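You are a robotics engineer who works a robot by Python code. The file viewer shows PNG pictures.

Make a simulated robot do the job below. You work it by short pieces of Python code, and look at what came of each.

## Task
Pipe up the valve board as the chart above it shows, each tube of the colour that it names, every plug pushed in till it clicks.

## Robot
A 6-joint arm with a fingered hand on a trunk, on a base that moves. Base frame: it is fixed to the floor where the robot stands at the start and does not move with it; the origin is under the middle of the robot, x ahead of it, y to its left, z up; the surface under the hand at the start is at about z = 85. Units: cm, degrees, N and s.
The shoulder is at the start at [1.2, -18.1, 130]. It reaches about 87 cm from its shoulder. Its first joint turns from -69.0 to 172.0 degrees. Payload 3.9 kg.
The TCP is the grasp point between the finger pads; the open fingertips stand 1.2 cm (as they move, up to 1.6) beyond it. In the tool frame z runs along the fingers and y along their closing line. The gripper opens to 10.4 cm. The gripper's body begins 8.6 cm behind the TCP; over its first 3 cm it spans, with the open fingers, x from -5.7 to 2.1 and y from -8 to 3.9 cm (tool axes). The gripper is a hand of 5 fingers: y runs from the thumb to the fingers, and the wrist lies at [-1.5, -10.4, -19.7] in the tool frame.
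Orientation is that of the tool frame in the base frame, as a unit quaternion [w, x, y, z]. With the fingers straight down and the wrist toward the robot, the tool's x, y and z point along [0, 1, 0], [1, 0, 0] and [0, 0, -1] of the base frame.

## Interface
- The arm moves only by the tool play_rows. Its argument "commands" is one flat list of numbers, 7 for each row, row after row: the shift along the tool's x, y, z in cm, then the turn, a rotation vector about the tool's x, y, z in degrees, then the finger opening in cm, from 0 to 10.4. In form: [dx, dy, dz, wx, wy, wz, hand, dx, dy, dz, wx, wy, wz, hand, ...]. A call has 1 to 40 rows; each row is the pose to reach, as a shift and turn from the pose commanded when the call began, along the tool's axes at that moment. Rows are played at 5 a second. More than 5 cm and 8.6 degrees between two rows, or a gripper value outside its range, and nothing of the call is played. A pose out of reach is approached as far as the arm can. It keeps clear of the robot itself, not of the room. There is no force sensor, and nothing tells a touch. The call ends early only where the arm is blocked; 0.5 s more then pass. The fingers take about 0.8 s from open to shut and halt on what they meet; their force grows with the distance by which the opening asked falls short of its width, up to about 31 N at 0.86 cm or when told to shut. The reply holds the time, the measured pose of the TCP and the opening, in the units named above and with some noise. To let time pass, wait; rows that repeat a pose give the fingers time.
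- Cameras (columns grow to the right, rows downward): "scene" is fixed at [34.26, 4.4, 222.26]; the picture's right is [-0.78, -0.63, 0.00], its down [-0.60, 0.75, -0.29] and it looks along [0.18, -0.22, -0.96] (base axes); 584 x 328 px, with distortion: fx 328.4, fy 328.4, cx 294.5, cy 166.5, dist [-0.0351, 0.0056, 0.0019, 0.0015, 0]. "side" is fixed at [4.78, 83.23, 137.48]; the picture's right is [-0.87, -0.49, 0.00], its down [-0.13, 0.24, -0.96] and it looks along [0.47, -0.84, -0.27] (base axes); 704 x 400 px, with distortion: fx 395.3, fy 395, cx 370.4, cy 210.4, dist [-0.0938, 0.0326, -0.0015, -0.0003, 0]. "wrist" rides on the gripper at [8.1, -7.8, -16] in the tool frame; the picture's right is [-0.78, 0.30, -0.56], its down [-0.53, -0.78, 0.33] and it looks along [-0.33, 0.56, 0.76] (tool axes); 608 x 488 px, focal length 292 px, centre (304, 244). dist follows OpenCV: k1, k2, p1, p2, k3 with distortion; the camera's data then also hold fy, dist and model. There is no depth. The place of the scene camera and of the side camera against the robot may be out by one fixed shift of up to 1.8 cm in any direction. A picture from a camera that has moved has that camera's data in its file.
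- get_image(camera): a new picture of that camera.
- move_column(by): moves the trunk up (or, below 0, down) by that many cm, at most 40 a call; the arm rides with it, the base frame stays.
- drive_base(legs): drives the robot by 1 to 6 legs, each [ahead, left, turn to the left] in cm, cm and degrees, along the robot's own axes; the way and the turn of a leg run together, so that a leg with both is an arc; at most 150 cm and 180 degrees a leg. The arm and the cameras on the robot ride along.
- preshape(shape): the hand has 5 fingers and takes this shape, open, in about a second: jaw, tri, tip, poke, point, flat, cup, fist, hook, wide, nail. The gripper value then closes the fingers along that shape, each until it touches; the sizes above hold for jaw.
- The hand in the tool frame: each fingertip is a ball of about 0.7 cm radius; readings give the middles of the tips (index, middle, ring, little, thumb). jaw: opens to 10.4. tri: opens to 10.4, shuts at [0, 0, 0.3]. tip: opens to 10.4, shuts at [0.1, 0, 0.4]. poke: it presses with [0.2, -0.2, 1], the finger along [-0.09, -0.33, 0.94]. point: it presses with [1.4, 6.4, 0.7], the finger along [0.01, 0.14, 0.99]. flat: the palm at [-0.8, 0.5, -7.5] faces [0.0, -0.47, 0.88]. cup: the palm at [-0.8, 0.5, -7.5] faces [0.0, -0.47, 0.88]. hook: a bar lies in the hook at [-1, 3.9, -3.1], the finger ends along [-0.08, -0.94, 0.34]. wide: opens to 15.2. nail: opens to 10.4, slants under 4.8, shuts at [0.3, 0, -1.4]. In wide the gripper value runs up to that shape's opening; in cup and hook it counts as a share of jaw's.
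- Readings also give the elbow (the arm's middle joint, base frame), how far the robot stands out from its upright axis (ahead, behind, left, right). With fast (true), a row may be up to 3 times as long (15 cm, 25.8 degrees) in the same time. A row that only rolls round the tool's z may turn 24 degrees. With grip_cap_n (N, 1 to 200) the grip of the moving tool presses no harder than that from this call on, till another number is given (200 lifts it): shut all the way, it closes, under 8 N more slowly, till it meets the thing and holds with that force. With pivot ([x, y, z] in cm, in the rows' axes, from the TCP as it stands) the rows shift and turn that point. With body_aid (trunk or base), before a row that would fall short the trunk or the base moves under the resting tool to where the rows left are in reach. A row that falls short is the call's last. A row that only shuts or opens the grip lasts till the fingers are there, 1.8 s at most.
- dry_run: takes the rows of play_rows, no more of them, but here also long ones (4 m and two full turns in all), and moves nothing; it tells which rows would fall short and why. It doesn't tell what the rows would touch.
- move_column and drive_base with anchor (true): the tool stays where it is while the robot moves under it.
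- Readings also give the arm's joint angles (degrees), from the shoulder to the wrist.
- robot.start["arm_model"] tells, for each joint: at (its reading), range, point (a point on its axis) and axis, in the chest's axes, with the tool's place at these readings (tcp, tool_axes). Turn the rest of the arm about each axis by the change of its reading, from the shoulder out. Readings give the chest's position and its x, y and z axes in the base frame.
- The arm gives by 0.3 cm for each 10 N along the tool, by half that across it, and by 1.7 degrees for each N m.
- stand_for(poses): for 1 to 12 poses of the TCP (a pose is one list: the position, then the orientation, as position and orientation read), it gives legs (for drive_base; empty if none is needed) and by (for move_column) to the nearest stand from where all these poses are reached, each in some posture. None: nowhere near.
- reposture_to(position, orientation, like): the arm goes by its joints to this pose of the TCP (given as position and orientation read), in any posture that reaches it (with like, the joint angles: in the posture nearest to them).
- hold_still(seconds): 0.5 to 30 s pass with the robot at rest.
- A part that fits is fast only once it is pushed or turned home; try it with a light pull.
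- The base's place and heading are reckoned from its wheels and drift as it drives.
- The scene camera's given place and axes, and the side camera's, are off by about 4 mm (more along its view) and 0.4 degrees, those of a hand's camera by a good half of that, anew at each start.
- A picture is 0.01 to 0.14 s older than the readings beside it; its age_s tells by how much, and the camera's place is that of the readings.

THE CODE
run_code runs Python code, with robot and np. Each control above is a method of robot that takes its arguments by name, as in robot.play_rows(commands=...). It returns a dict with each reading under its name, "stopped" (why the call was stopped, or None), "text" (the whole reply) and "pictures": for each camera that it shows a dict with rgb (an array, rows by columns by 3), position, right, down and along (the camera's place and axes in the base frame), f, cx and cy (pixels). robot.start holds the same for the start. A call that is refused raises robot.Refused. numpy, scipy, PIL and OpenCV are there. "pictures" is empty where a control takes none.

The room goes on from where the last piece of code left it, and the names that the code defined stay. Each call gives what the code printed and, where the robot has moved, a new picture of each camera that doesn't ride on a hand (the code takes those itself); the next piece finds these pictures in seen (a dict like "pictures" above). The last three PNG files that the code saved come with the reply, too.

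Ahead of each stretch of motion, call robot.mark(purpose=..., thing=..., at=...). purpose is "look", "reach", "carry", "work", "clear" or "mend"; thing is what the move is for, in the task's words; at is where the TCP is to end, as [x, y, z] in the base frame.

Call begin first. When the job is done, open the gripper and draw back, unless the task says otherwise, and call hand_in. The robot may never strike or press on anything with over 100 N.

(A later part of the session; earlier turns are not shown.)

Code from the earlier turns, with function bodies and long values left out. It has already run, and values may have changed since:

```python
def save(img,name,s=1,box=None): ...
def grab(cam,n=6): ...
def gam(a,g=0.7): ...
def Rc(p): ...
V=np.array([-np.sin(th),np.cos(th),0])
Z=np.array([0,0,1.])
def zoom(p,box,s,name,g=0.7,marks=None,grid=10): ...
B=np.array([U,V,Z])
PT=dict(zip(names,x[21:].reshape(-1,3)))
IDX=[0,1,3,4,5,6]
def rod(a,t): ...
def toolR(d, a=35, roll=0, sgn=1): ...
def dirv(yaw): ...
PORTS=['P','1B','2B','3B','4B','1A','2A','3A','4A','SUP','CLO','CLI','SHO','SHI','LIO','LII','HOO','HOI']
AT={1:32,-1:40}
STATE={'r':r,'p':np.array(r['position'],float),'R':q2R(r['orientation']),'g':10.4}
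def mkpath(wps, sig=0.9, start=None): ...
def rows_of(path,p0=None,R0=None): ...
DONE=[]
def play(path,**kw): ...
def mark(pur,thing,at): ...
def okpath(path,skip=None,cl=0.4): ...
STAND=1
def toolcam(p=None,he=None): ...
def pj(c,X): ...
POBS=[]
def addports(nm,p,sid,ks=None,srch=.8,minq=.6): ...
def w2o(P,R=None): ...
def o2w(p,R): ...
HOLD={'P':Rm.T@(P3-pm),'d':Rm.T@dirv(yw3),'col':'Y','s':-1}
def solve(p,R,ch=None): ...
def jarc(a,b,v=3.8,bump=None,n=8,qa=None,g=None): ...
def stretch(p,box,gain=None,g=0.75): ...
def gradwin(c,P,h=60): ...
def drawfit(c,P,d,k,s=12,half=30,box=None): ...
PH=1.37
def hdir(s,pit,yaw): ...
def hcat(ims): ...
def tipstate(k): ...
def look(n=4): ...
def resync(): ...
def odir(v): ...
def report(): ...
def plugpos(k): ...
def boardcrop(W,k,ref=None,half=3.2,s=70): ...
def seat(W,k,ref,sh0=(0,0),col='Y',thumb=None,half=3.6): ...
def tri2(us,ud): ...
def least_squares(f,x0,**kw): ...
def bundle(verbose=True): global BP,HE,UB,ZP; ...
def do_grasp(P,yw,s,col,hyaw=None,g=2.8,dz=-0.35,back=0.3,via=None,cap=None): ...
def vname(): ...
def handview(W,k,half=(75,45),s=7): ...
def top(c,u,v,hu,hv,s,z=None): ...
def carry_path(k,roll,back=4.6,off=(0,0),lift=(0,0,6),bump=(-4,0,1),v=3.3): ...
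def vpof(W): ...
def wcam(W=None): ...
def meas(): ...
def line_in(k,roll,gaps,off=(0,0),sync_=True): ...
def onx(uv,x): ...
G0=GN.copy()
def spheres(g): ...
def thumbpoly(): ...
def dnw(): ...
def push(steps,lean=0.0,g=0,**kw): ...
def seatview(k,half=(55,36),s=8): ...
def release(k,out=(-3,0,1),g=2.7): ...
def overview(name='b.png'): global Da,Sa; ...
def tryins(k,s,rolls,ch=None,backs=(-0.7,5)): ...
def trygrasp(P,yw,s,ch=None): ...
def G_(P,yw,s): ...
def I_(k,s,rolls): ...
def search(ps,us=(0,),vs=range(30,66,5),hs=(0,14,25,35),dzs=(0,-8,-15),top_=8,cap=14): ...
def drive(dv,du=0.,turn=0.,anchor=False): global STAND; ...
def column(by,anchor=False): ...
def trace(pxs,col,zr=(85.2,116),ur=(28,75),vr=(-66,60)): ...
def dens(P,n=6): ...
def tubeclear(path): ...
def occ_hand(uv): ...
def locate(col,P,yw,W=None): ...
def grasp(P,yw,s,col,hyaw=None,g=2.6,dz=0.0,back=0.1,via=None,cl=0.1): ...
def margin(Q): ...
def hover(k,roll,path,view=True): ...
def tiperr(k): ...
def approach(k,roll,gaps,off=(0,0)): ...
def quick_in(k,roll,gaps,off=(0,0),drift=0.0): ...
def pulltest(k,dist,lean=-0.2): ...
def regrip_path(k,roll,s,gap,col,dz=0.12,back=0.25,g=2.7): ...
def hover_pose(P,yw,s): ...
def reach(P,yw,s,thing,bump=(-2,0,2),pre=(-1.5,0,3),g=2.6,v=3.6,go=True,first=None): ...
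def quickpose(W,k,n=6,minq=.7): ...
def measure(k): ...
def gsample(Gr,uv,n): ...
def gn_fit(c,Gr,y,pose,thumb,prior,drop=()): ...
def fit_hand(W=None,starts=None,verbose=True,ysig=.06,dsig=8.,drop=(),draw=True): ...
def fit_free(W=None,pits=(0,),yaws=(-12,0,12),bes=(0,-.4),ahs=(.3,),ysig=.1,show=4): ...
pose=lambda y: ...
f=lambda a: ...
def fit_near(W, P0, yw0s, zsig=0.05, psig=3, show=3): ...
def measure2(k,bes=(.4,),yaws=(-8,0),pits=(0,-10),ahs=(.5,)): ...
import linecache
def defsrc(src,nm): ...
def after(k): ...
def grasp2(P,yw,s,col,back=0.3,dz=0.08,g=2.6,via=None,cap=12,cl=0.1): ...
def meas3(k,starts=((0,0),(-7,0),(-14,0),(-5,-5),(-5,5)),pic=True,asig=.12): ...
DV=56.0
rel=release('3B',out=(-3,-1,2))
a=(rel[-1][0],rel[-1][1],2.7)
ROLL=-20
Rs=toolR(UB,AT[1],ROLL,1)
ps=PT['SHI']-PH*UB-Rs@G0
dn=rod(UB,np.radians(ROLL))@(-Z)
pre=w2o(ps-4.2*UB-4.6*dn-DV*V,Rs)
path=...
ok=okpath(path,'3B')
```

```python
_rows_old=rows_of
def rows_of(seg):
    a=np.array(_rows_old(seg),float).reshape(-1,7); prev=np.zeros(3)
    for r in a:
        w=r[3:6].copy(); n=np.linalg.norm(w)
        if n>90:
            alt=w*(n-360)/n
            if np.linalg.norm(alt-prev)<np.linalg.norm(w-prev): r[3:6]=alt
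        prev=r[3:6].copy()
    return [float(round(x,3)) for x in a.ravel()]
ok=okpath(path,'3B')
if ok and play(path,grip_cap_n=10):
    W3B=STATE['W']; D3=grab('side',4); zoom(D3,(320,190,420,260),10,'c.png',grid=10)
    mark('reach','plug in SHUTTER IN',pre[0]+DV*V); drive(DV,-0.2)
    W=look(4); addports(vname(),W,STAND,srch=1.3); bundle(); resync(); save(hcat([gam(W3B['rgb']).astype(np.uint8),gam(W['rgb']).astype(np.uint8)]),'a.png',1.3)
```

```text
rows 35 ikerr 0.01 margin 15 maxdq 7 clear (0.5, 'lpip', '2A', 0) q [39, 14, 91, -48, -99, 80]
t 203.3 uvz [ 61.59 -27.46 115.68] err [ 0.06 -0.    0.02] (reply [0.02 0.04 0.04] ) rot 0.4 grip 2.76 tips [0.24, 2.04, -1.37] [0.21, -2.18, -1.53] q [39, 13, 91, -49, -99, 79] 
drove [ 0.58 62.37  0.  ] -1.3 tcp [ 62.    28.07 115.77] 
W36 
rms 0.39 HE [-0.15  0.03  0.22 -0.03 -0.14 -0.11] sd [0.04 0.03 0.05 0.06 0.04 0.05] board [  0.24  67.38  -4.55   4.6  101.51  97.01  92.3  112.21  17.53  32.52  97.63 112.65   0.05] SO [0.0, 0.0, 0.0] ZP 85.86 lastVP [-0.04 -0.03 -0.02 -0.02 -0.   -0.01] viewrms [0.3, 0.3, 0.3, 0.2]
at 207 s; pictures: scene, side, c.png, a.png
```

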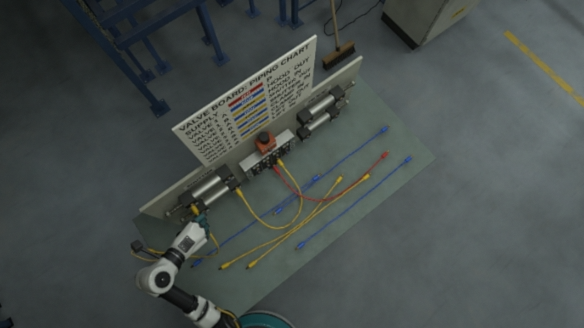

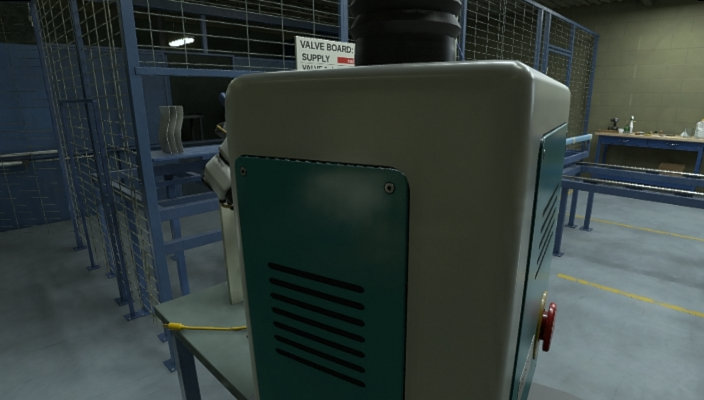

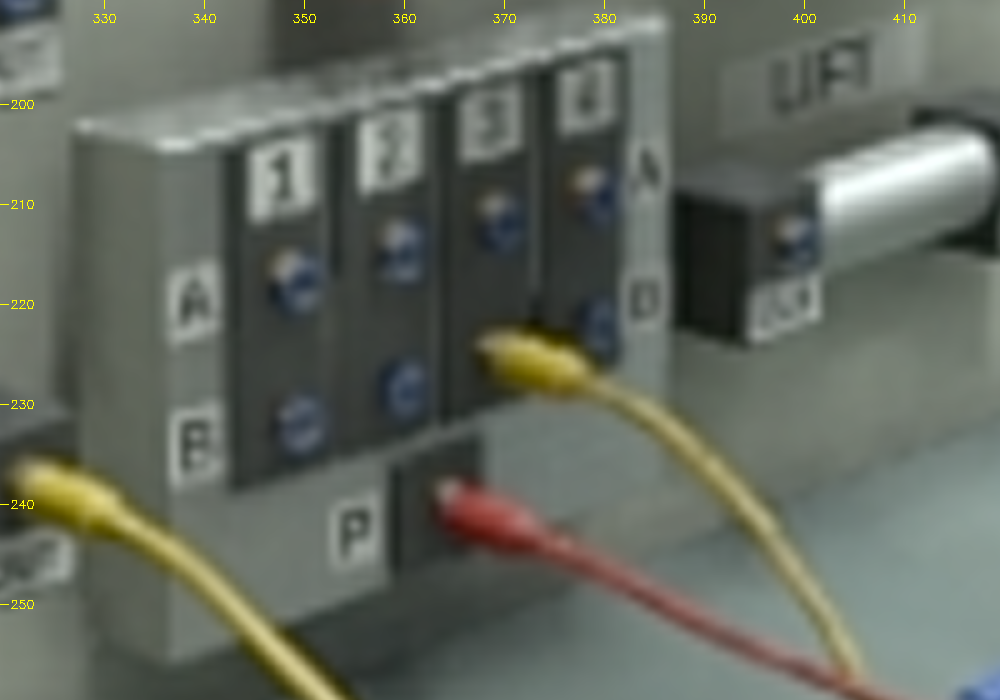

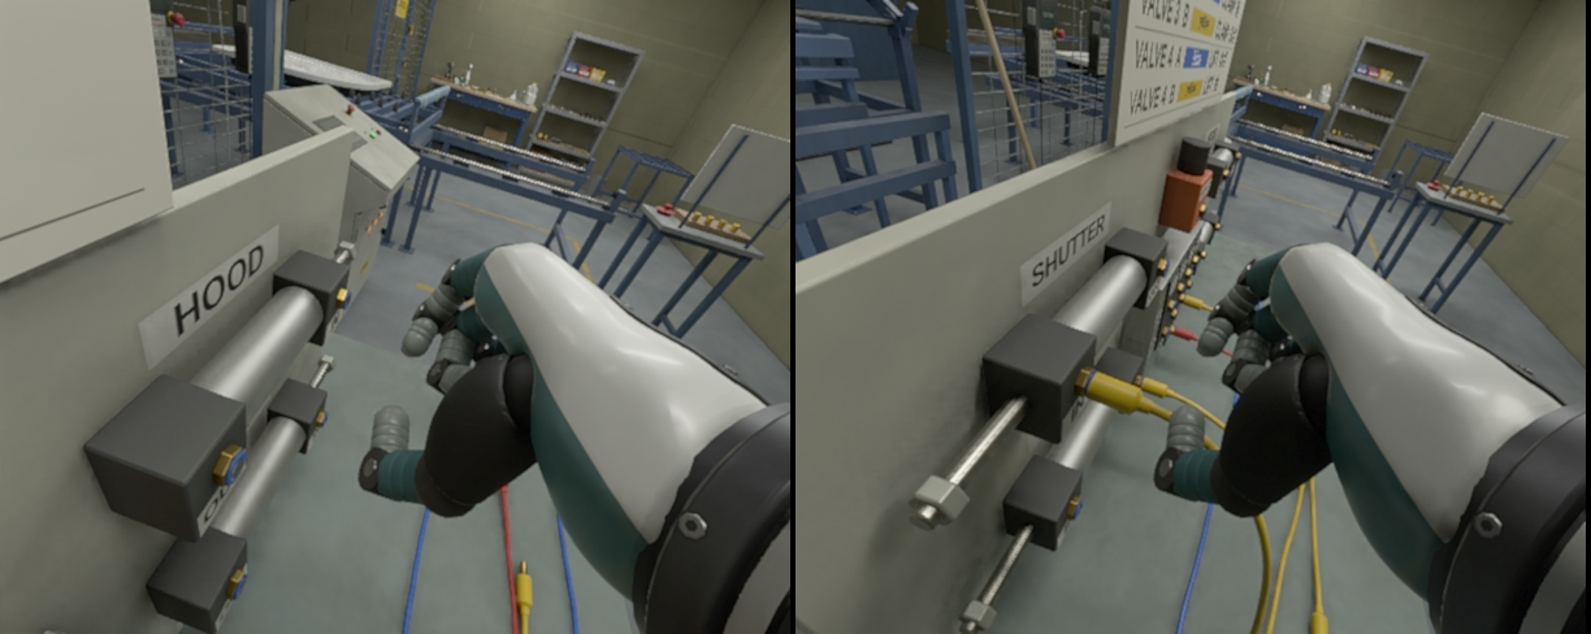

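```python
def fit_seated(W,k,gap=0.0,zsig=.04,draw=True,starts=((0,0),(.4,0),(-.4,0),(0,.4),(0,-.4)),drop=(7,8)):
    c=wcam(W); tc=toolcam(W); R=Rc(c).T@Rc(tc); p=c['position']-R@tc['position']; thumb=thumbpoly(); out=[]; P0=PT[k]-(PH+gap)*UB; Gr=gradwin(tc,R.T@(P0-p),80); y0=np.degrees(np.arcsin(UB@V))
    def pose(y):
        d=dirv(y[4]*20)*np.cos(np.radians(y[3]*20))+Z*np.sin(np.radians(y[3]*20)); return R.T@(B.T@y[:3]-p),R.T@d
    prior=lambda y:np.array([(y[2]-P0[2])/zsig,y[3]*20/2,(y[4]*20-y0)/2])
    for a,b in starts: out.append(gn_fit(tc,Gr,np.r_[B@P0+[a,b,0],0,y0/20],pose,thumb,prior,drop))
    out.sort(key=lambda a:a[0])
    for o in out[:3]: print(' %.1f'%o[0],o[1][:3]-B@P0,o[1][3:]*20)
    y=out[0][1]; P,d=pose(y); return B.T@y[:3]-P0,(drawfit(tc,P,d,out[0][2],8,42) if draw else None)
dP,im=fit_seated(W,'SHI'); 
cw=wcam(W); m=pj(cw,np.array([PT[k] for k in PORTS])); save(hcat([im,zoom(W,(190,180,330,410),3,None,marks=m,grid=20)]),'a.png')
```

```text
 -94.0 [-0.06 -0.65  0.02] [ 1.34 -1.46]
 -44.3 [-0.13 -0.01 -0.01] [-0.9   0.93]
 -43.8 [-0.15  0.01 -0.  ] [-0.1  0.1]
at 207 s; pictures: a.png
```

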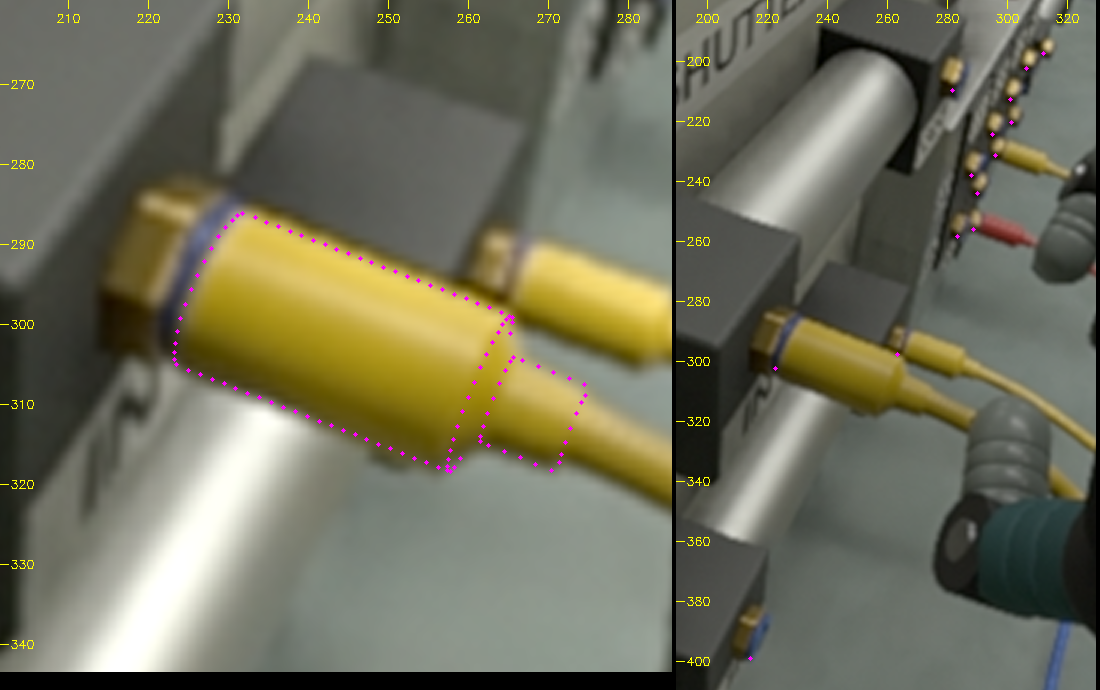

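```python
def addseated(W,ks,rng=(-.8,-.4,0,.4,.8),minfit=-60):
    nm=[o[0] for o in POBS if o[1] is W]; nm=nm[0] if nm else vname(); c=wcam(W); ims=[]
    for k in ks:
        m=pj(c,PT[k])[0]
        if not(30<m[0]<578 and 30<m[1]<458): continue
        tc=toolcam(W); R=Rc(c).T@Rc(tc); p=c['position']-R@tc['position']; thumb=thumbpoly(); P0=PT[k]-PH*UB; Gr=gradwin(tc,R.T@(P0-p),80); y0=np.degrees(np.arcsin(UB@V)); out=[]
        def pose(y):
            d=dirv(y[4]*20)*np.cos(np.radians(y[3]*20))+Z*np.sin(np.radians(y[3]*20)); return R.T@(B.T@y[:3]-p),R.T@d
        prior=lambda y:np.array([(y[2]-P0[2])/.04,y[3]*20/2,(y[4]*20-y0)/2])
        for b in rng:
            for a in ((0,) if len(rng)<4 else (-.3,.3)): out.append(gn_fit(tc,Gr,np.r_[B@P0+[a,b,0],0,y0/20],pose,thumb,prior,(7,8)))
        f,y,kk=min(out,key=lambda a:a[0]); P,d=pose(y); print(k,'fit %.0f'%f,y[:3]-B@P0,y[3:]*20)
        if f<minfit:
            uv=pj(tc,P+PH*d)[0]; POBS.append((nm,W,STAND,k,uv,200)); ims.append(drawfit(tc,P,d,kk,5,42))
    return ims
ims=addseated(W,['SHI','CLO']); bundle(); resync(); print(B@o2w(*meas())[0])
cw=wcam(W); m=pj(cw,np.array([PT[k] for k in PORTS])); save(hcat(ims+[zoom(W,(190,180,330,410),3,None,marks=m,grid=20)]),'a.png')
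```

```text
SHI fit -94 [-0.07 -0.66  0.02] [ 1.23 -1.6 ]
CLO fit -91 [-0.23 -0.72  0.  ] [ 1.39 -0.92]
rms 0.39 HE [-0.15  0.03  0.22 -0.03 -0.14 -0.11] sd [0.04 0.03 0.05 0.06 0.04 0.05] board [  0.22  67.37  -4.56   4.6  101.51  97.01  92.31 112.21  17.52  32.52  97.63 112.65   0.05] SO [0.51, 0.62, 0.59] ZP 85.86 lastVP [-0.    0.01  0.    0.02  0.02 -0.  ] viewrms [0.3, 0.3, 0.2, 0.1]
[ 62.06  28.75 115.75]
at 207 s; pictures: a.png
```

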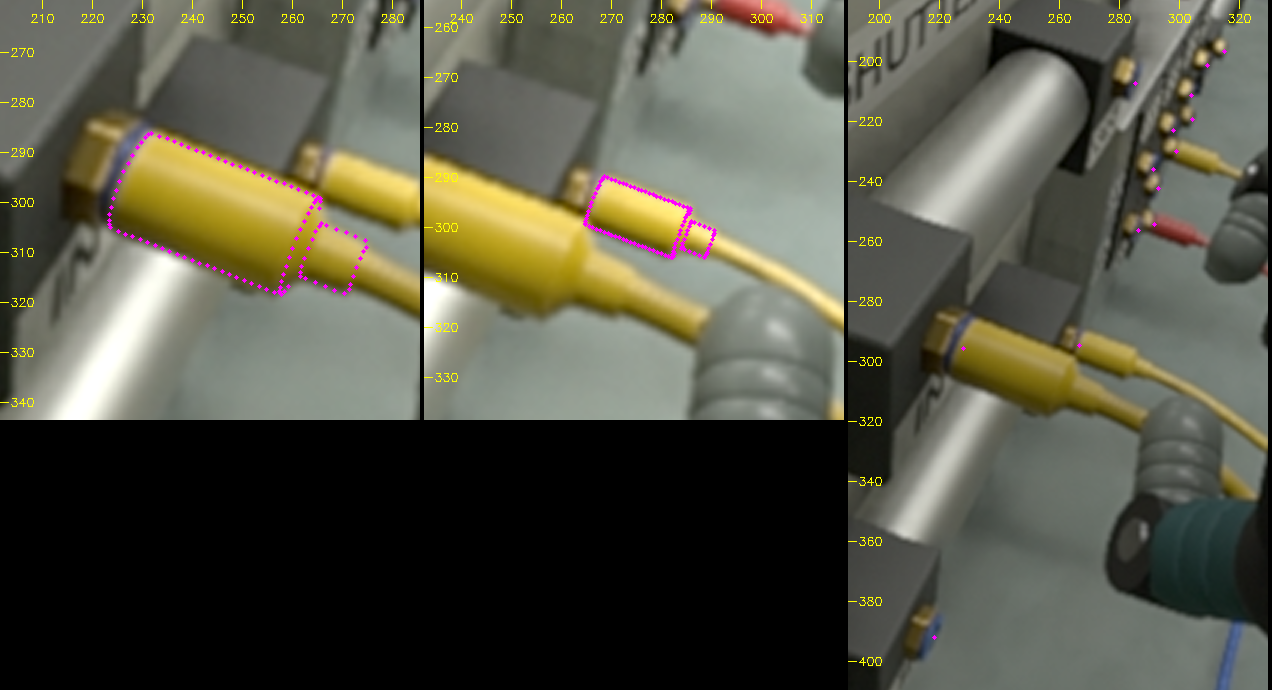

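```python
pg,Rg,dn=regrip_path('SHI',ROLL,1,0.0,'Y',dz=-0.1,back=0.3)
print(HOLD['P'],B@pg)
path=mkpath([(pg-2.0*dn-0.8*odir(UB),Rg,2.7,2.0),(pg,Rg,2.7,0.9)],sig=0.7)
if okpath(path,'SHI'):
    mark('reach','plug in SHUTTER IN',pg); play(path+[(pg,Rg,2.1),(pg,Rg,0)],grip_cap_n=20)
    W=STATE['W']; im=fit_hand(starts=[(0,0),(0,4),(0,-4)],asig=.3,drop=(7,8)); tipstate('SHI'); print(STATE['r']['chest axes'][2]); save(hcat([handview(W,'SHI',(62,38),7),im[60:620,60:620]]),'a.png'); Wa=W
```

```text
[ 0.47 -0.05 -1.22] [ 65.99  26.76 111.44]
rows 7 ikerr 0.00 margin 17 maxdq 4 clear (1.7, 'itip', 'sh', 5) q [40, 15, 79, -46, -91, 88]
t 210.9 uvz [ 65.93  26.69 111.45] err [-0.06 -0.07  0.01] (reply [-0.06 -0.07 -0.12] ) rot 0.2 grip 0.97 tips [0.42, 1.09, -1.43] [0.25, -1.33, -1.52] q [40, 14, 79, -47, -91, 88] 
  fit -92.0 [ 0.57 -0.16 -1.47] pitch -1.8 yaw 0.7 |  fit -91.2 [ 0.57 -0.16 -1.48] pitch -1.4 yaw 1.0 | below tips -0.10 ahead 0.21
tip rel port (in,left,up) [1.61 0.14 0.32] gap face-mouth 0.09 dir yaw 0.0 pitch 1.8
[0.01, -0.0032, 0.9999]
at 211 s; pictures: scene, side, a.png
```

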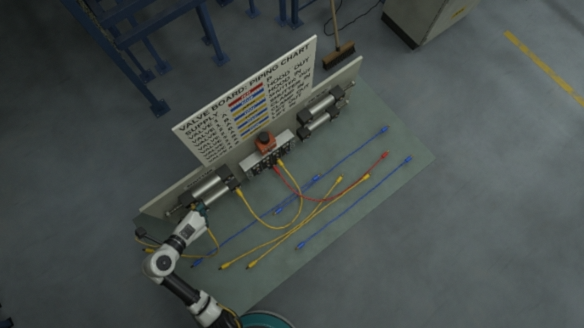

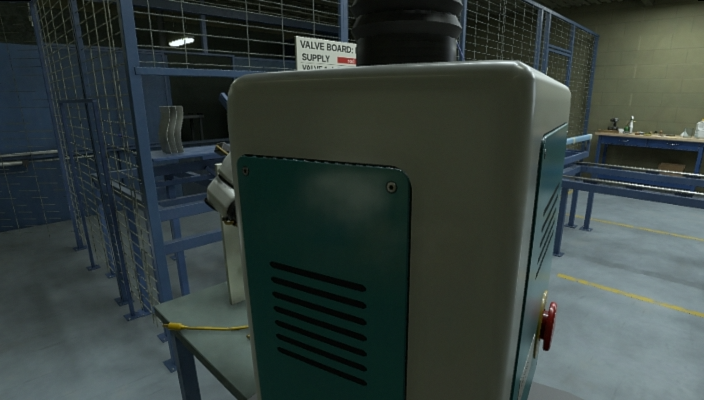

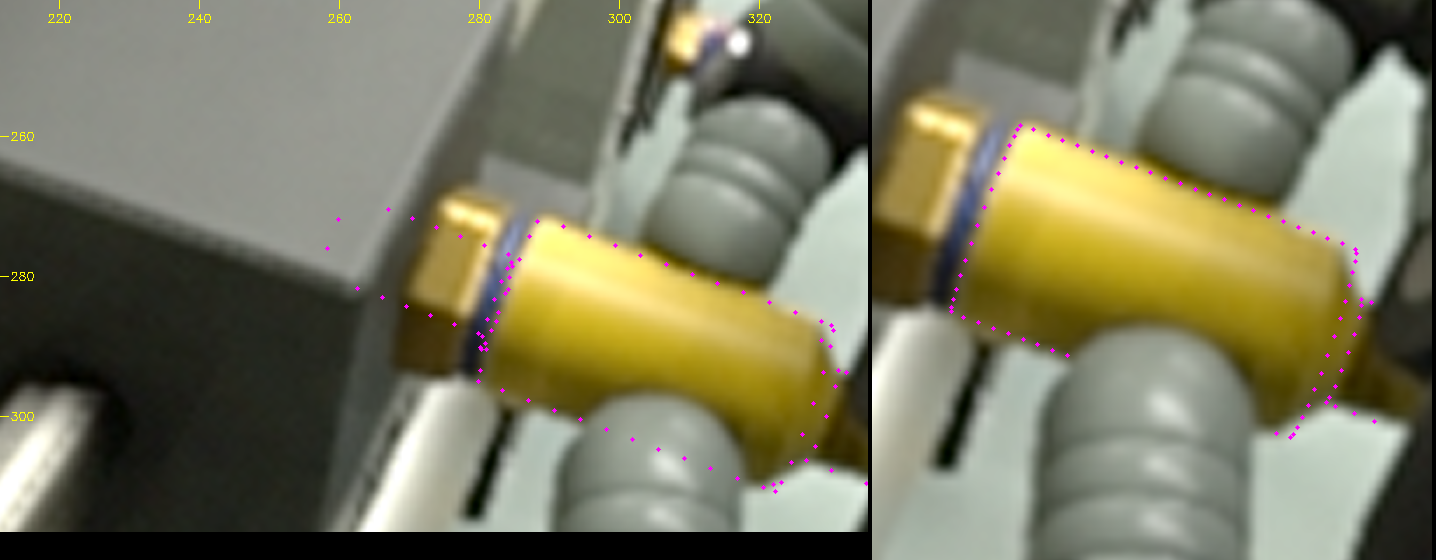

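```python
mark('work','light pull on the plug in SHUTTER IN',pg)
pulltest('SHI',0.7,-0.1); W=STATE['W']; im=fit_hand(starts=[(0,0),(0,4),(0,-4)],asig=.3,drop=(7,8)); tipstate('SHI'); save(hcat([handview(Wa,'SHI',(50,38),7),handview(W,'SHI',(50,38),7)]),'a.png')
```

```text
t 211.8 uvz [ 65.6   26.77 111.37] err [ 0.32 -0.03 -0.17] (reply [ 0.27  0.03 -0.05] ) rot 0.2 grip 0.91 tips [0.43, 1.11, -1.26] [0.25, -1.33, -1.52] q [39, 14, 82, -47, -92, 87] 
pull: held back by 0.32 0.27, hand moved -0.32, tilt [0.0124, -0.004, 0.9999]
  fit -90.5 [ 0.72 -0.17 -1.45] pitch -4.0 yaw -1.1 |  fit -90.3 [ 0.71 -0.17 -1.45] pitch -3.2 yaw -0.5 | below tips -0.21 ahead 0.32
tip rel port (in,left,up) [1.42 0.36 0.35] gap face-mouth 0.27 dir yaw 2.5 pitch 3.2
at 212 s; pictures: scene, side, a.png
```

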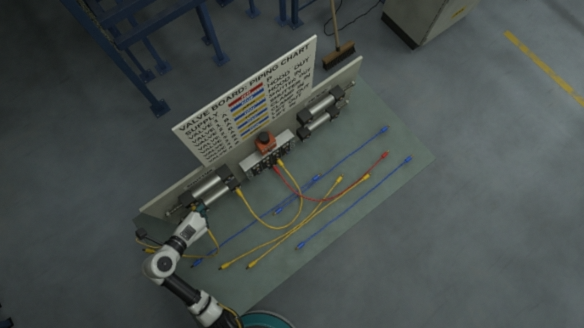

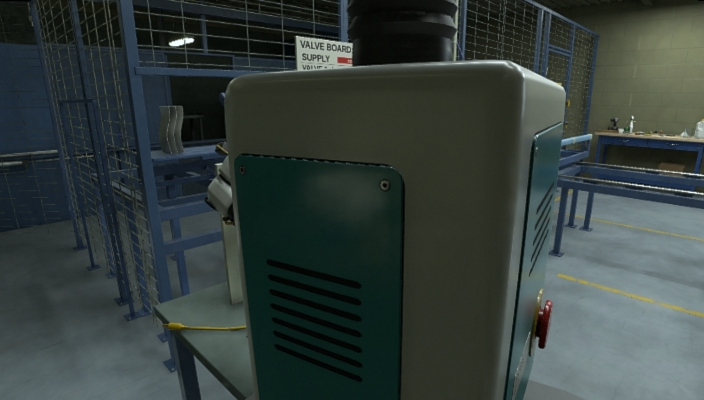

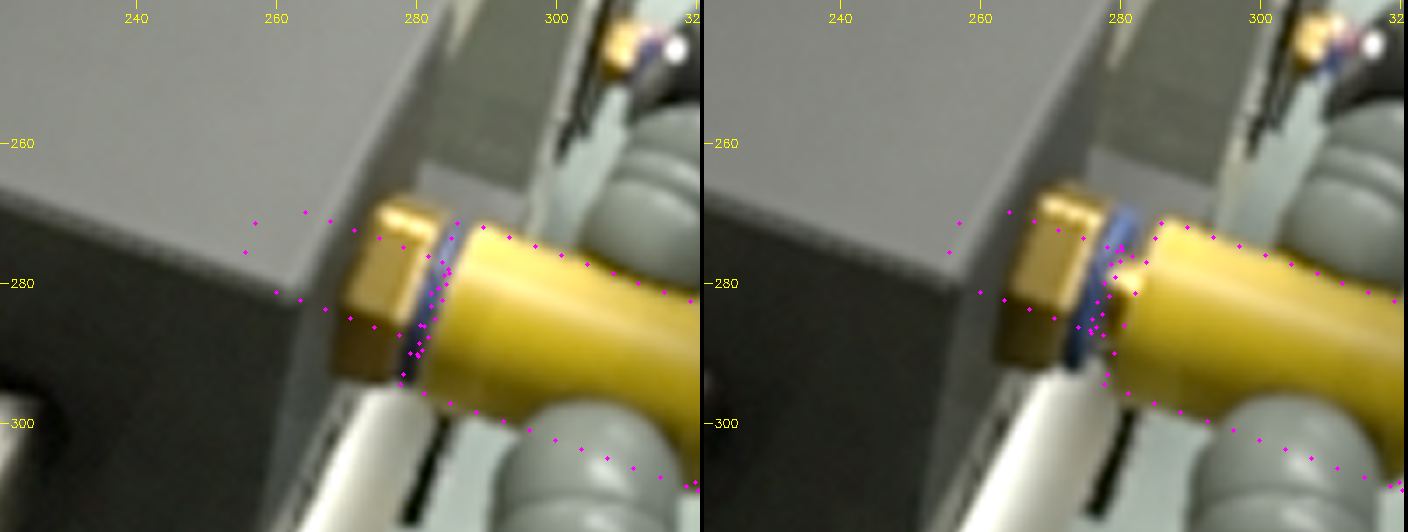

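```python
mark('work','press the plug home in SHUTTER IN',pg)
push([0.45,0.9,1.4,1.9,2.3],lean=0.15,grip_cap_n=31); print(STATE['r']['chest axes'][2]); W=STATE['W']; im=fit_hand(starts=[(0,0),(3,0)],asig=.4,drop=(7,8)); tipstate('SHI'); Wa=W; save(handview(W,'SHI',(70,45),7),'a.png')
```

```text
t 213.2 uvz [ 66.45  26.71 111.44] err [-1.14 -0.02  0.05] (reply [-1.05  0.09  0.2 ] ) rot 0.3 grip 0.89 tips [0.26, 1.14, -1.29] [-0.16, -1.23, -1.57] q [42, 14, 76, -48, -90, 89] 
[0.0049, -0.0008, 1.0]
  fit -65.5 [ 0.71 -0.14 -1.19] pitch -1.1 yaw -6.7 |  fit -64.7 [ 0.76 -0.16 -1.23] pitch -3.7 yaw -6.4 | below tips -0.09 ahead 0.70
tip rel port (in,left,up) [ 2.38  0.41 -0.01] gap face-mouth -0.69 dir yaw 6.4 pitch -1.2
at 213 s; pictures: scene, side, a.png
```

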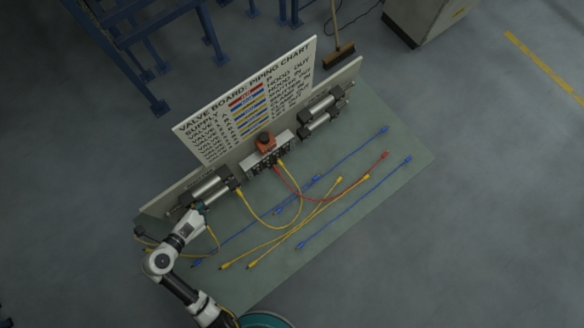

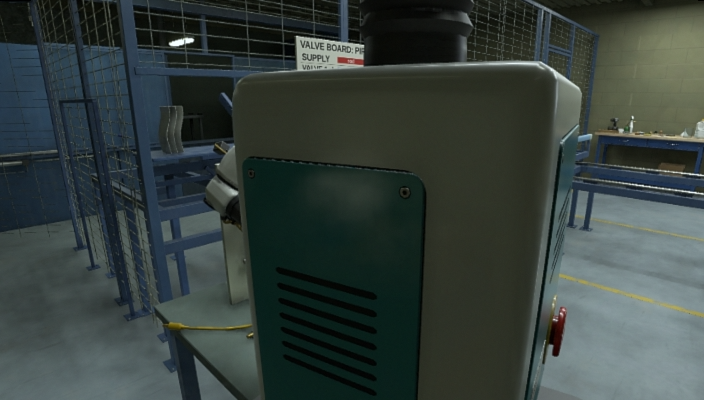

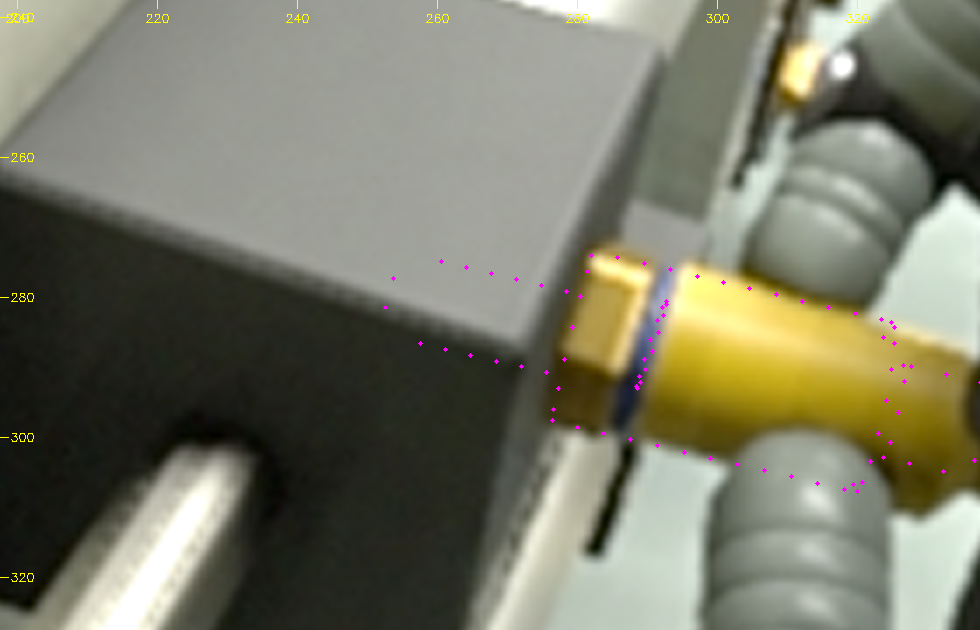

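```python
push([0.25,0.45],lean=0.04); print(STATE['r']['chest axes'][2]); W=STATE['W']; save(hcat([handview(Wa,'SHI',(50,40),7),handview(W,'SHI',(50,40),7)]),'a.png'); Wb=W
```

```text
t 213.9 uvz [ 66.77  26.73 111.54] err [-1.27  0.01  0.18] (reply [-1.2   0.09  0.23] ) rot 0.5 grip 0.88 tips [0.29, 1.19, -1.27] [-0.48, -1.14, -1.68] q [42, 14, 74, -48, -89, 90] 
[0.0038, -0.0003, 1.0]
at 214 s; pictures: scene, side, a.png
```

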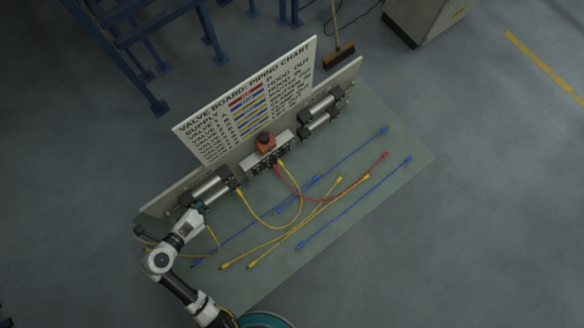

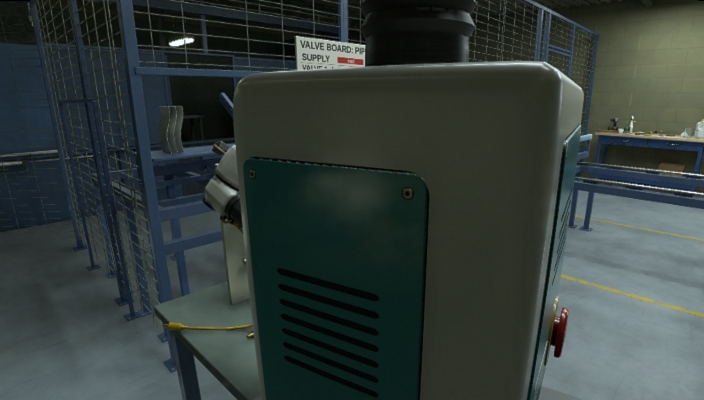

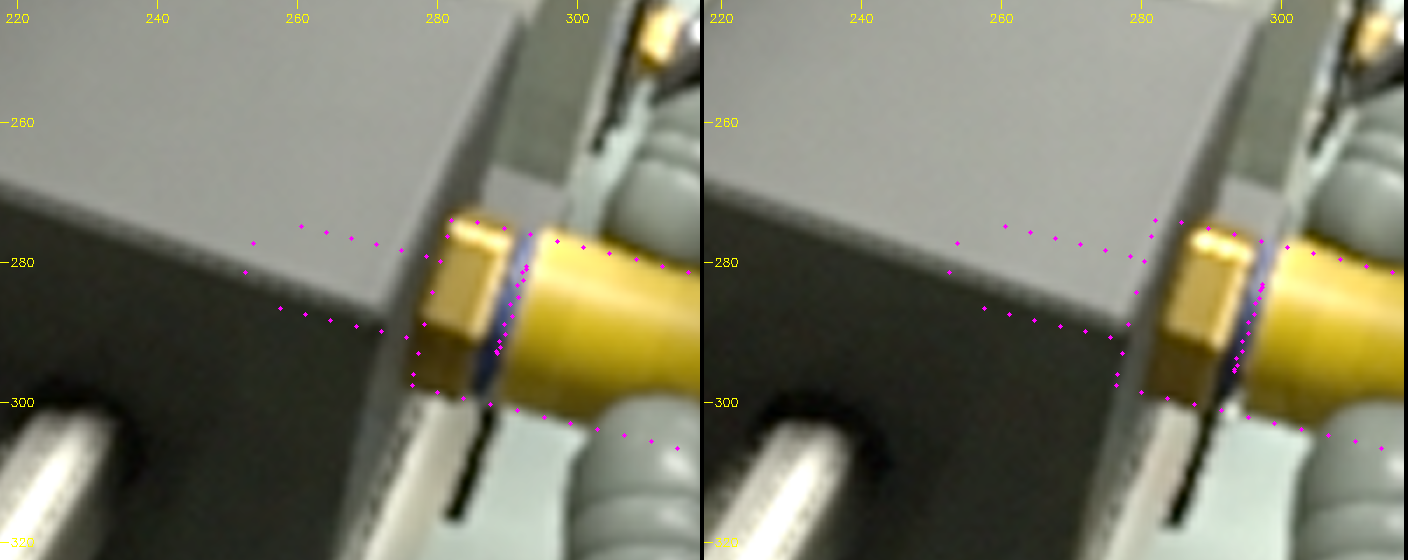

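```python
mark('work','light pull on the plug in SHUTTER IN',pg)
pulltest('SHI',2.6,-0.2); W=STATE['W']; save(hcat([handview(Wb,'SHI',(55,40),7),handview(W,'SHI',(55,40),7)]),'a.png')
```

```text
t 215.4 uvz [ 65.43  26.66 111.64] err [-0.01 -0.14  0.09] (reply [-0.02  0.02 -0.01] ) rot 0.2 grip 0.75 tips [0.3, 1.02, -1.24] [0.0, -1.36, -1.66] q [39, 14, 81, -47, -92, 87] 
pull: held back by -0.01 -0.02, hand moved -1.34, tilt [0.0111, -0.0034, 0.9999]
at 216 s; pictures: scene, side, a.png
```

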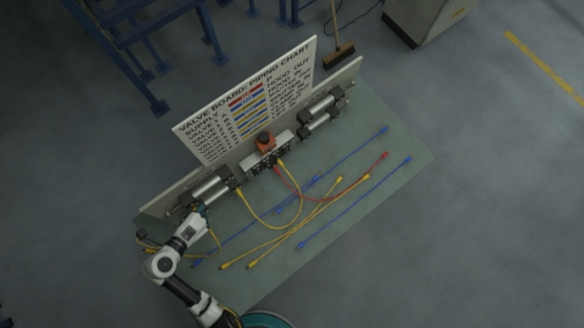

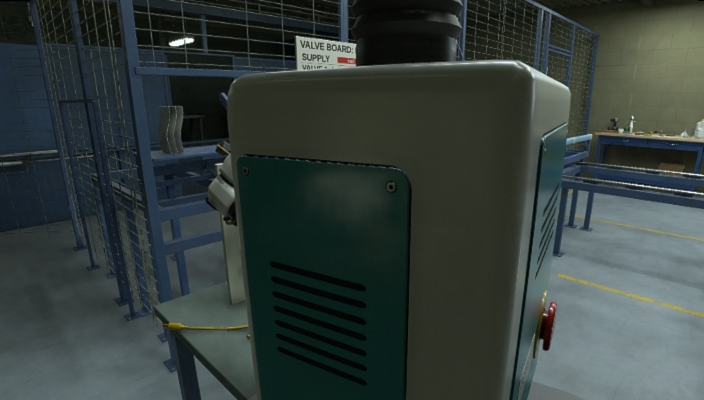

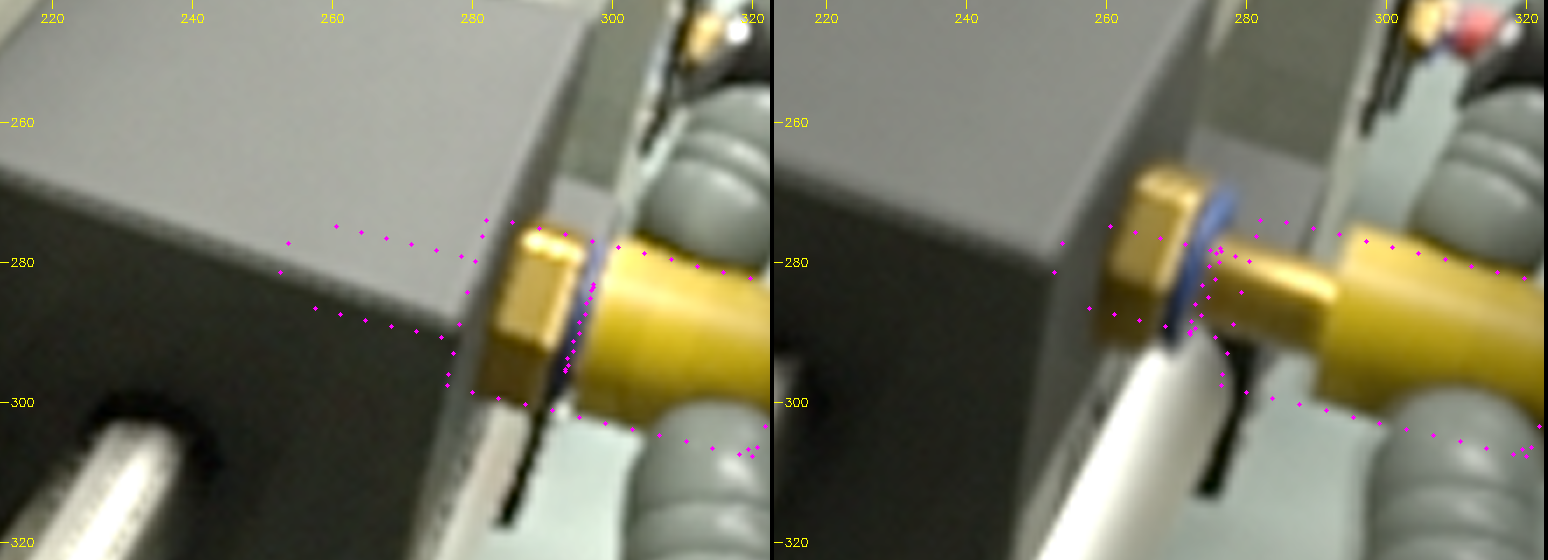

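```python
ks=sorted([k for k in linecache.cache if k.startswith('code')],key=lambda k:int(k[4:]))
ub=odir(UB); dn=dnw(); p0,R0=STATE['p'],STATE['R']
mark('mend','plug in SHUTTER IN',pg)
p1=p0+0.65*ub+0.1*dn; p2=p1-0.95*ub
play([(p0+0.35*ub+.05*dn,R0,0),(p1,R0,0),(p1,R0,2.2),(p2,R0,2.2),(p2,R0,2.0),(p2,R0,0)],grip_cap_n=31)
d=hdir(1,0,0); HOLD.update(P=G0+.45*d,d=d)
W=STATE['W']; im=fit_hand(starts=[(0,0),(0,3)],asig=.3,drop=(7,8)); tipstate('SHI'); print(STATE['r']['chest axes'][2]); save(handview(W,'SHI',(70,45),7),'a.png')
```

```text
t 218.9 uvz [ 65.02  26.77 111.69] err [-0.13 -0.    0.24] (reply [-0.05  0.12  0.09] ) rot 0.2 grip 0.81 tips [0.28, 1.21, -1.33] [0.29, -1.46, -1.56] q [39, 14, 82, -47, -92, 87] 
  fit -85.9 [ 0.53 -0.19 -0.96] pitch -6.6 yaw 1.7 |  fit -85.8 [ 0.51 -0.19 -0.95] pitch -5.9 yaw 1.9 | below tips 0.36 ahead 0.40
tip rel port (in,left,up) [0.88 0.11 0.36] gap face-mouth 0.80 dir yaw 0.7 pitch 6.6
[0.0099, -0.0031, 0.9999]
at 219 s; pictures: scene, side, a.png
```

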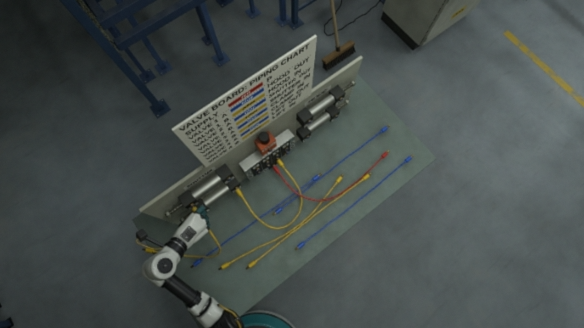

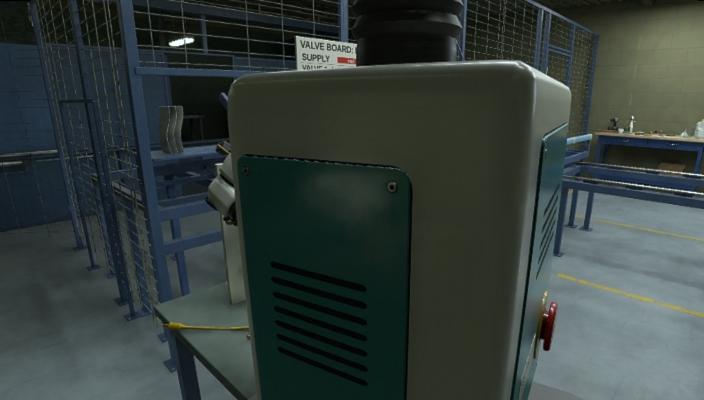

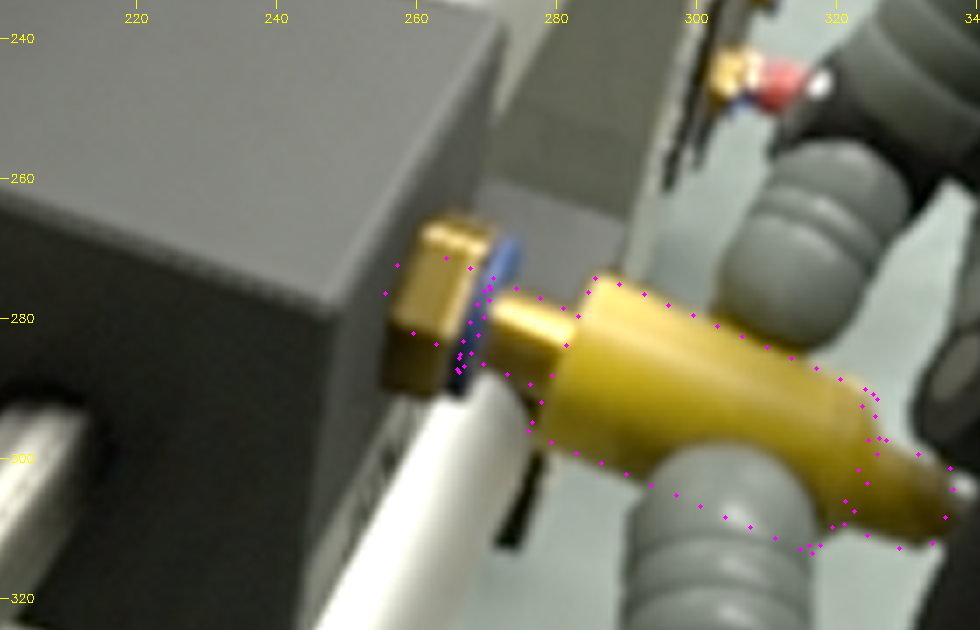

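```python
def crop(W,k,half=(42,24),s=7):
    m=pj(wcam(W),PT[k]-0.8*UB)[0]; bx=(int(m[0]-half[0]),int(m[1]-half[1]),int(m[0]+half[0]),int(m[1]+half[1])); return zoom(stretch(W,bx),bx,s,None,grid=0)
def logstep(tag):
    r=STATE['r']; ub=odir(UB); e=(meas()[0]-STATE['p'])@ub; e2=(np.array(r['position'])-STATE['p'])@ub
    return (tag,round(float(STATE['p']@ub),2),round(float((e+e2)/2),2),r['chest axes'][2][0],STATE['W'])
p0,R0=STATE['p'],STATE['R']; ub=odir(UB); dn=dnw(); LOG=[logstep('start')]
mark('work','press the plug home in SHUTTER IN',pg)
play([(p0+s*ub+h*Z,R0,0) for s,h in ((0.25,0.2),(0.55,0.28),(0.95,0.25),(1.4,0.2),(1.9,0.14),(2.3,0.1),(2.65,0.08))]); LOG.append(logstep('press'))
print([l[:4] for l in LOG]); save(handview(STATE['W'],'SHI',(70,45),7),'a.png')
```

```text
t 220.7 uvz [ 66.84  26.75 111.61] err [-0.96 -0.01  0.09] (reply [-0.97  0.03  0.11] ) rot 0.3 grip 0.88 tips [0.28, 1.21, -1.33] [-0.2, -1.29, -1.54] q [42, 14, 75, -48, -90, 89] 
[('start', 64.97, -0.09, 0.0099), ('press', 67.62, -0.96, 0.0054)]
at 221 s; pictures: scene, side, a.png
```

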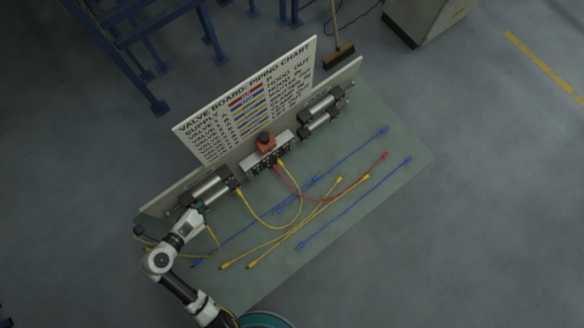

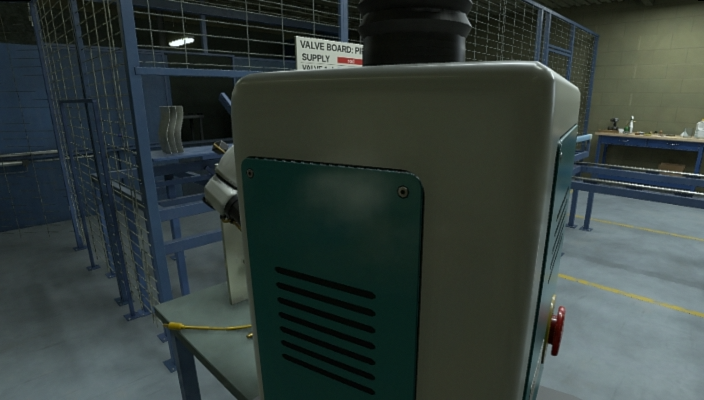

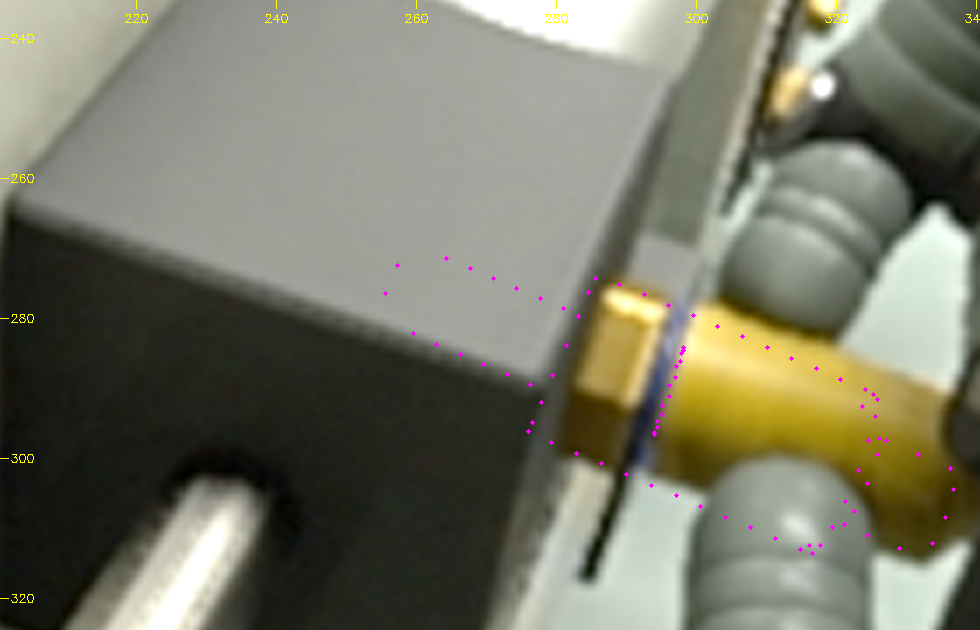

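```python
mark('work','light pull on the plug in SHUTTER IN',pg)
push([-0.55,-1.1],-0.1); LOG.append(logstep('a'))
for i in range(4):
    push([-0.25]); LOG.append(logstep('p%d'%i))
    if LOG[-1][2]>0.3: break
print([l[:4] for l in LOG])
ims=[crop(l[4],'SHI',(30,20),8) for l in LOG[1:]]; ims+= [ims[0]*0]*(6-len(ims))
save(np.vstack([hcat(ims[:3]),hcat(ims[3:6])]),'a.png')
```

```text
t 221.4 uvz [ 66.77  26.72 111.73] err [ 0.09 -0.08  0.11] (reply [-0.02 -0.13  0.03] ) rot 0.4 grip 0.87 tips [0.3, 1.05, -1.28] [-0.09, -1.34, -1.57] q [41, 14, 78, -47, -90, 88] 
t 221.9 uvz [ 66.67  26.7  111.53] err [ 0.24 -0.1  -0.09] (reply [ 0.08  0.06 -0.03] ) rot 0.4 grip 0.8 tips [0.3, 1.05, -1.28] [-0.08, -1.33, -1.58] q [40, 14, 78, -47, -91, 88] 
t 222.3 uvz [ 66.54  26.82 111.59] err [ 0.36  0.02 -0.03] (reply [ 0.17 -0.   -0.09] ) rot 0.5 grip 0.75 tips [0.3, 1.05, -1.28] [0.13, -1.3, -1.5] q [40, 14, 79, -47, -91, 87] 
t 222.9 uvz [ 66.26  26.81 111.66] err [0.33 0.01 0.03] (reply [ 0.29  0.05 -0.04] ) rot 0.3 grip 0.69 tips [0.3, 1.05, -1.28] [0.13, -1.3, -1.5] q [40, 14, 80, -47, -91, 87] 
[('start', 64.97, -0.09, 0.0099), ('press', 67.62, -0.96, 0.0054), ('a', 66.51, 0.04, 0.0103), ('p0', 66.26, 0.16, 0.0108), ('p1', 66.01, 0.27, 0.0118), ('p2', 65.76, 0.31, 0.0123)]
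at 223 s; pictures: scene, side, a.png
```

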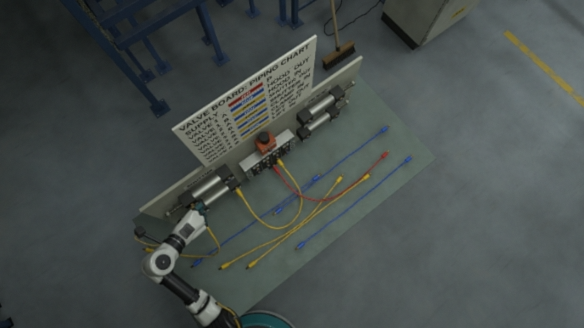

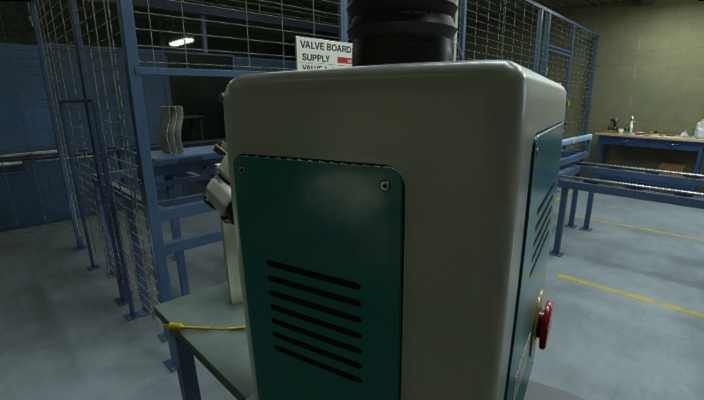

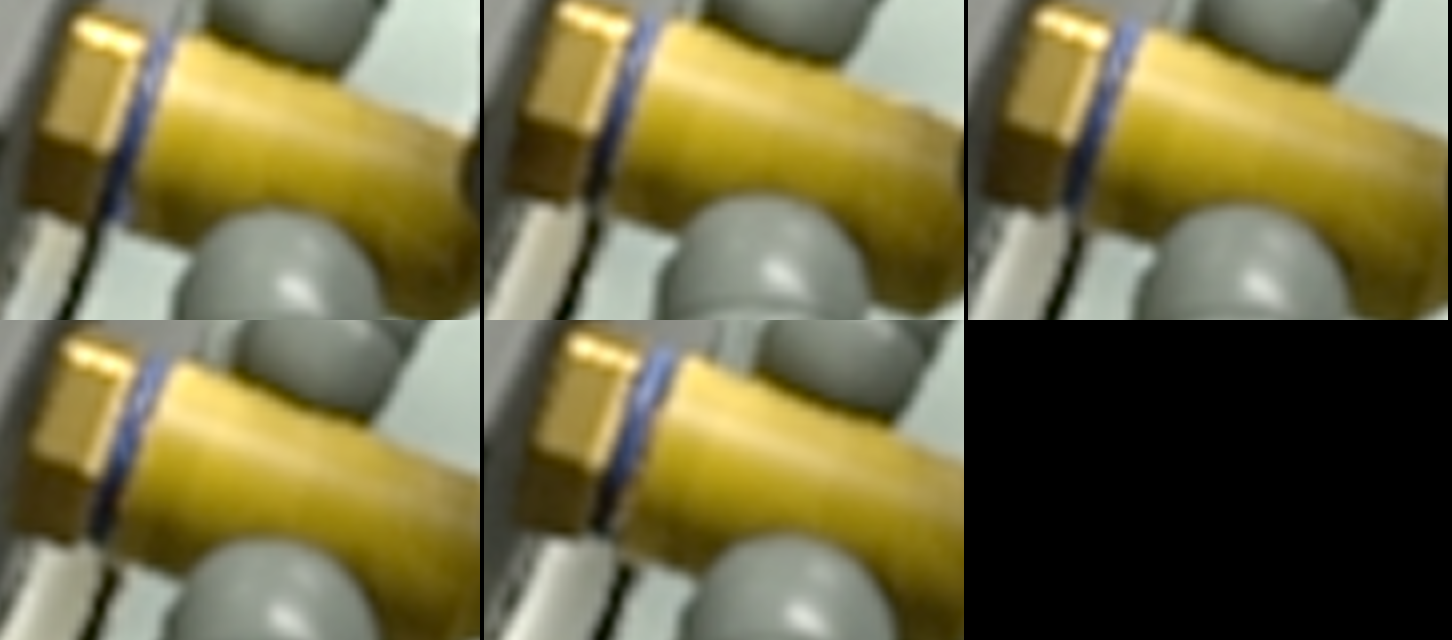

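```python
mark('work','press the plug home in SHUTTER IN',pg)
push([0.45,0.9,1.35,1.75],0.12); L1=logstep('press')
def tug(k):
    e=logstep('x')[2]; dist=-e*1.0+0.28; n=int(np.ceil(dist/0.55)); push([-dist*(i+1)/n for i in range(n)],-0.12); return logstep('tug')
mark('work','light pull on the plug in SHUTTER IN',pg); L2=tug('SHI'); print(L1[:4],L2[:4])
save(hcat([crop(l[4],'SHI',(30,20),8) for l in (LOG[-1],L1,L2)]),'a.png')
```

```text
t 224.1 uvz [ 66.68  26.72 111.68] err [-1.02 -0.03  0.16] (reply [-0.98  0.14  0.19] ) rot 0.3 grip 0.75 tips [0.29, 1.15, -1.21] [-0.21, -1.36, -1.6] q [42, 14, 75, -48, -90, 89] 
t 225.1 uvz [ 66.5   26.76 111.62] err [ 0.09 -0.03 -0.  ] (reply [ 0.15 -0.01 -0.07] ) rot 0.3 grip 0.68 tips [0.27, 1.1, -1.29] [0.02, -1.35, -1.63] q [40, 14, 78, -48, -91, 88] 
('press', 67.52, -1.0, 0.0063) ('tug', 66.23, 0.12, 0.0106)
at 225 s; pictures: scene, side, a.png
```

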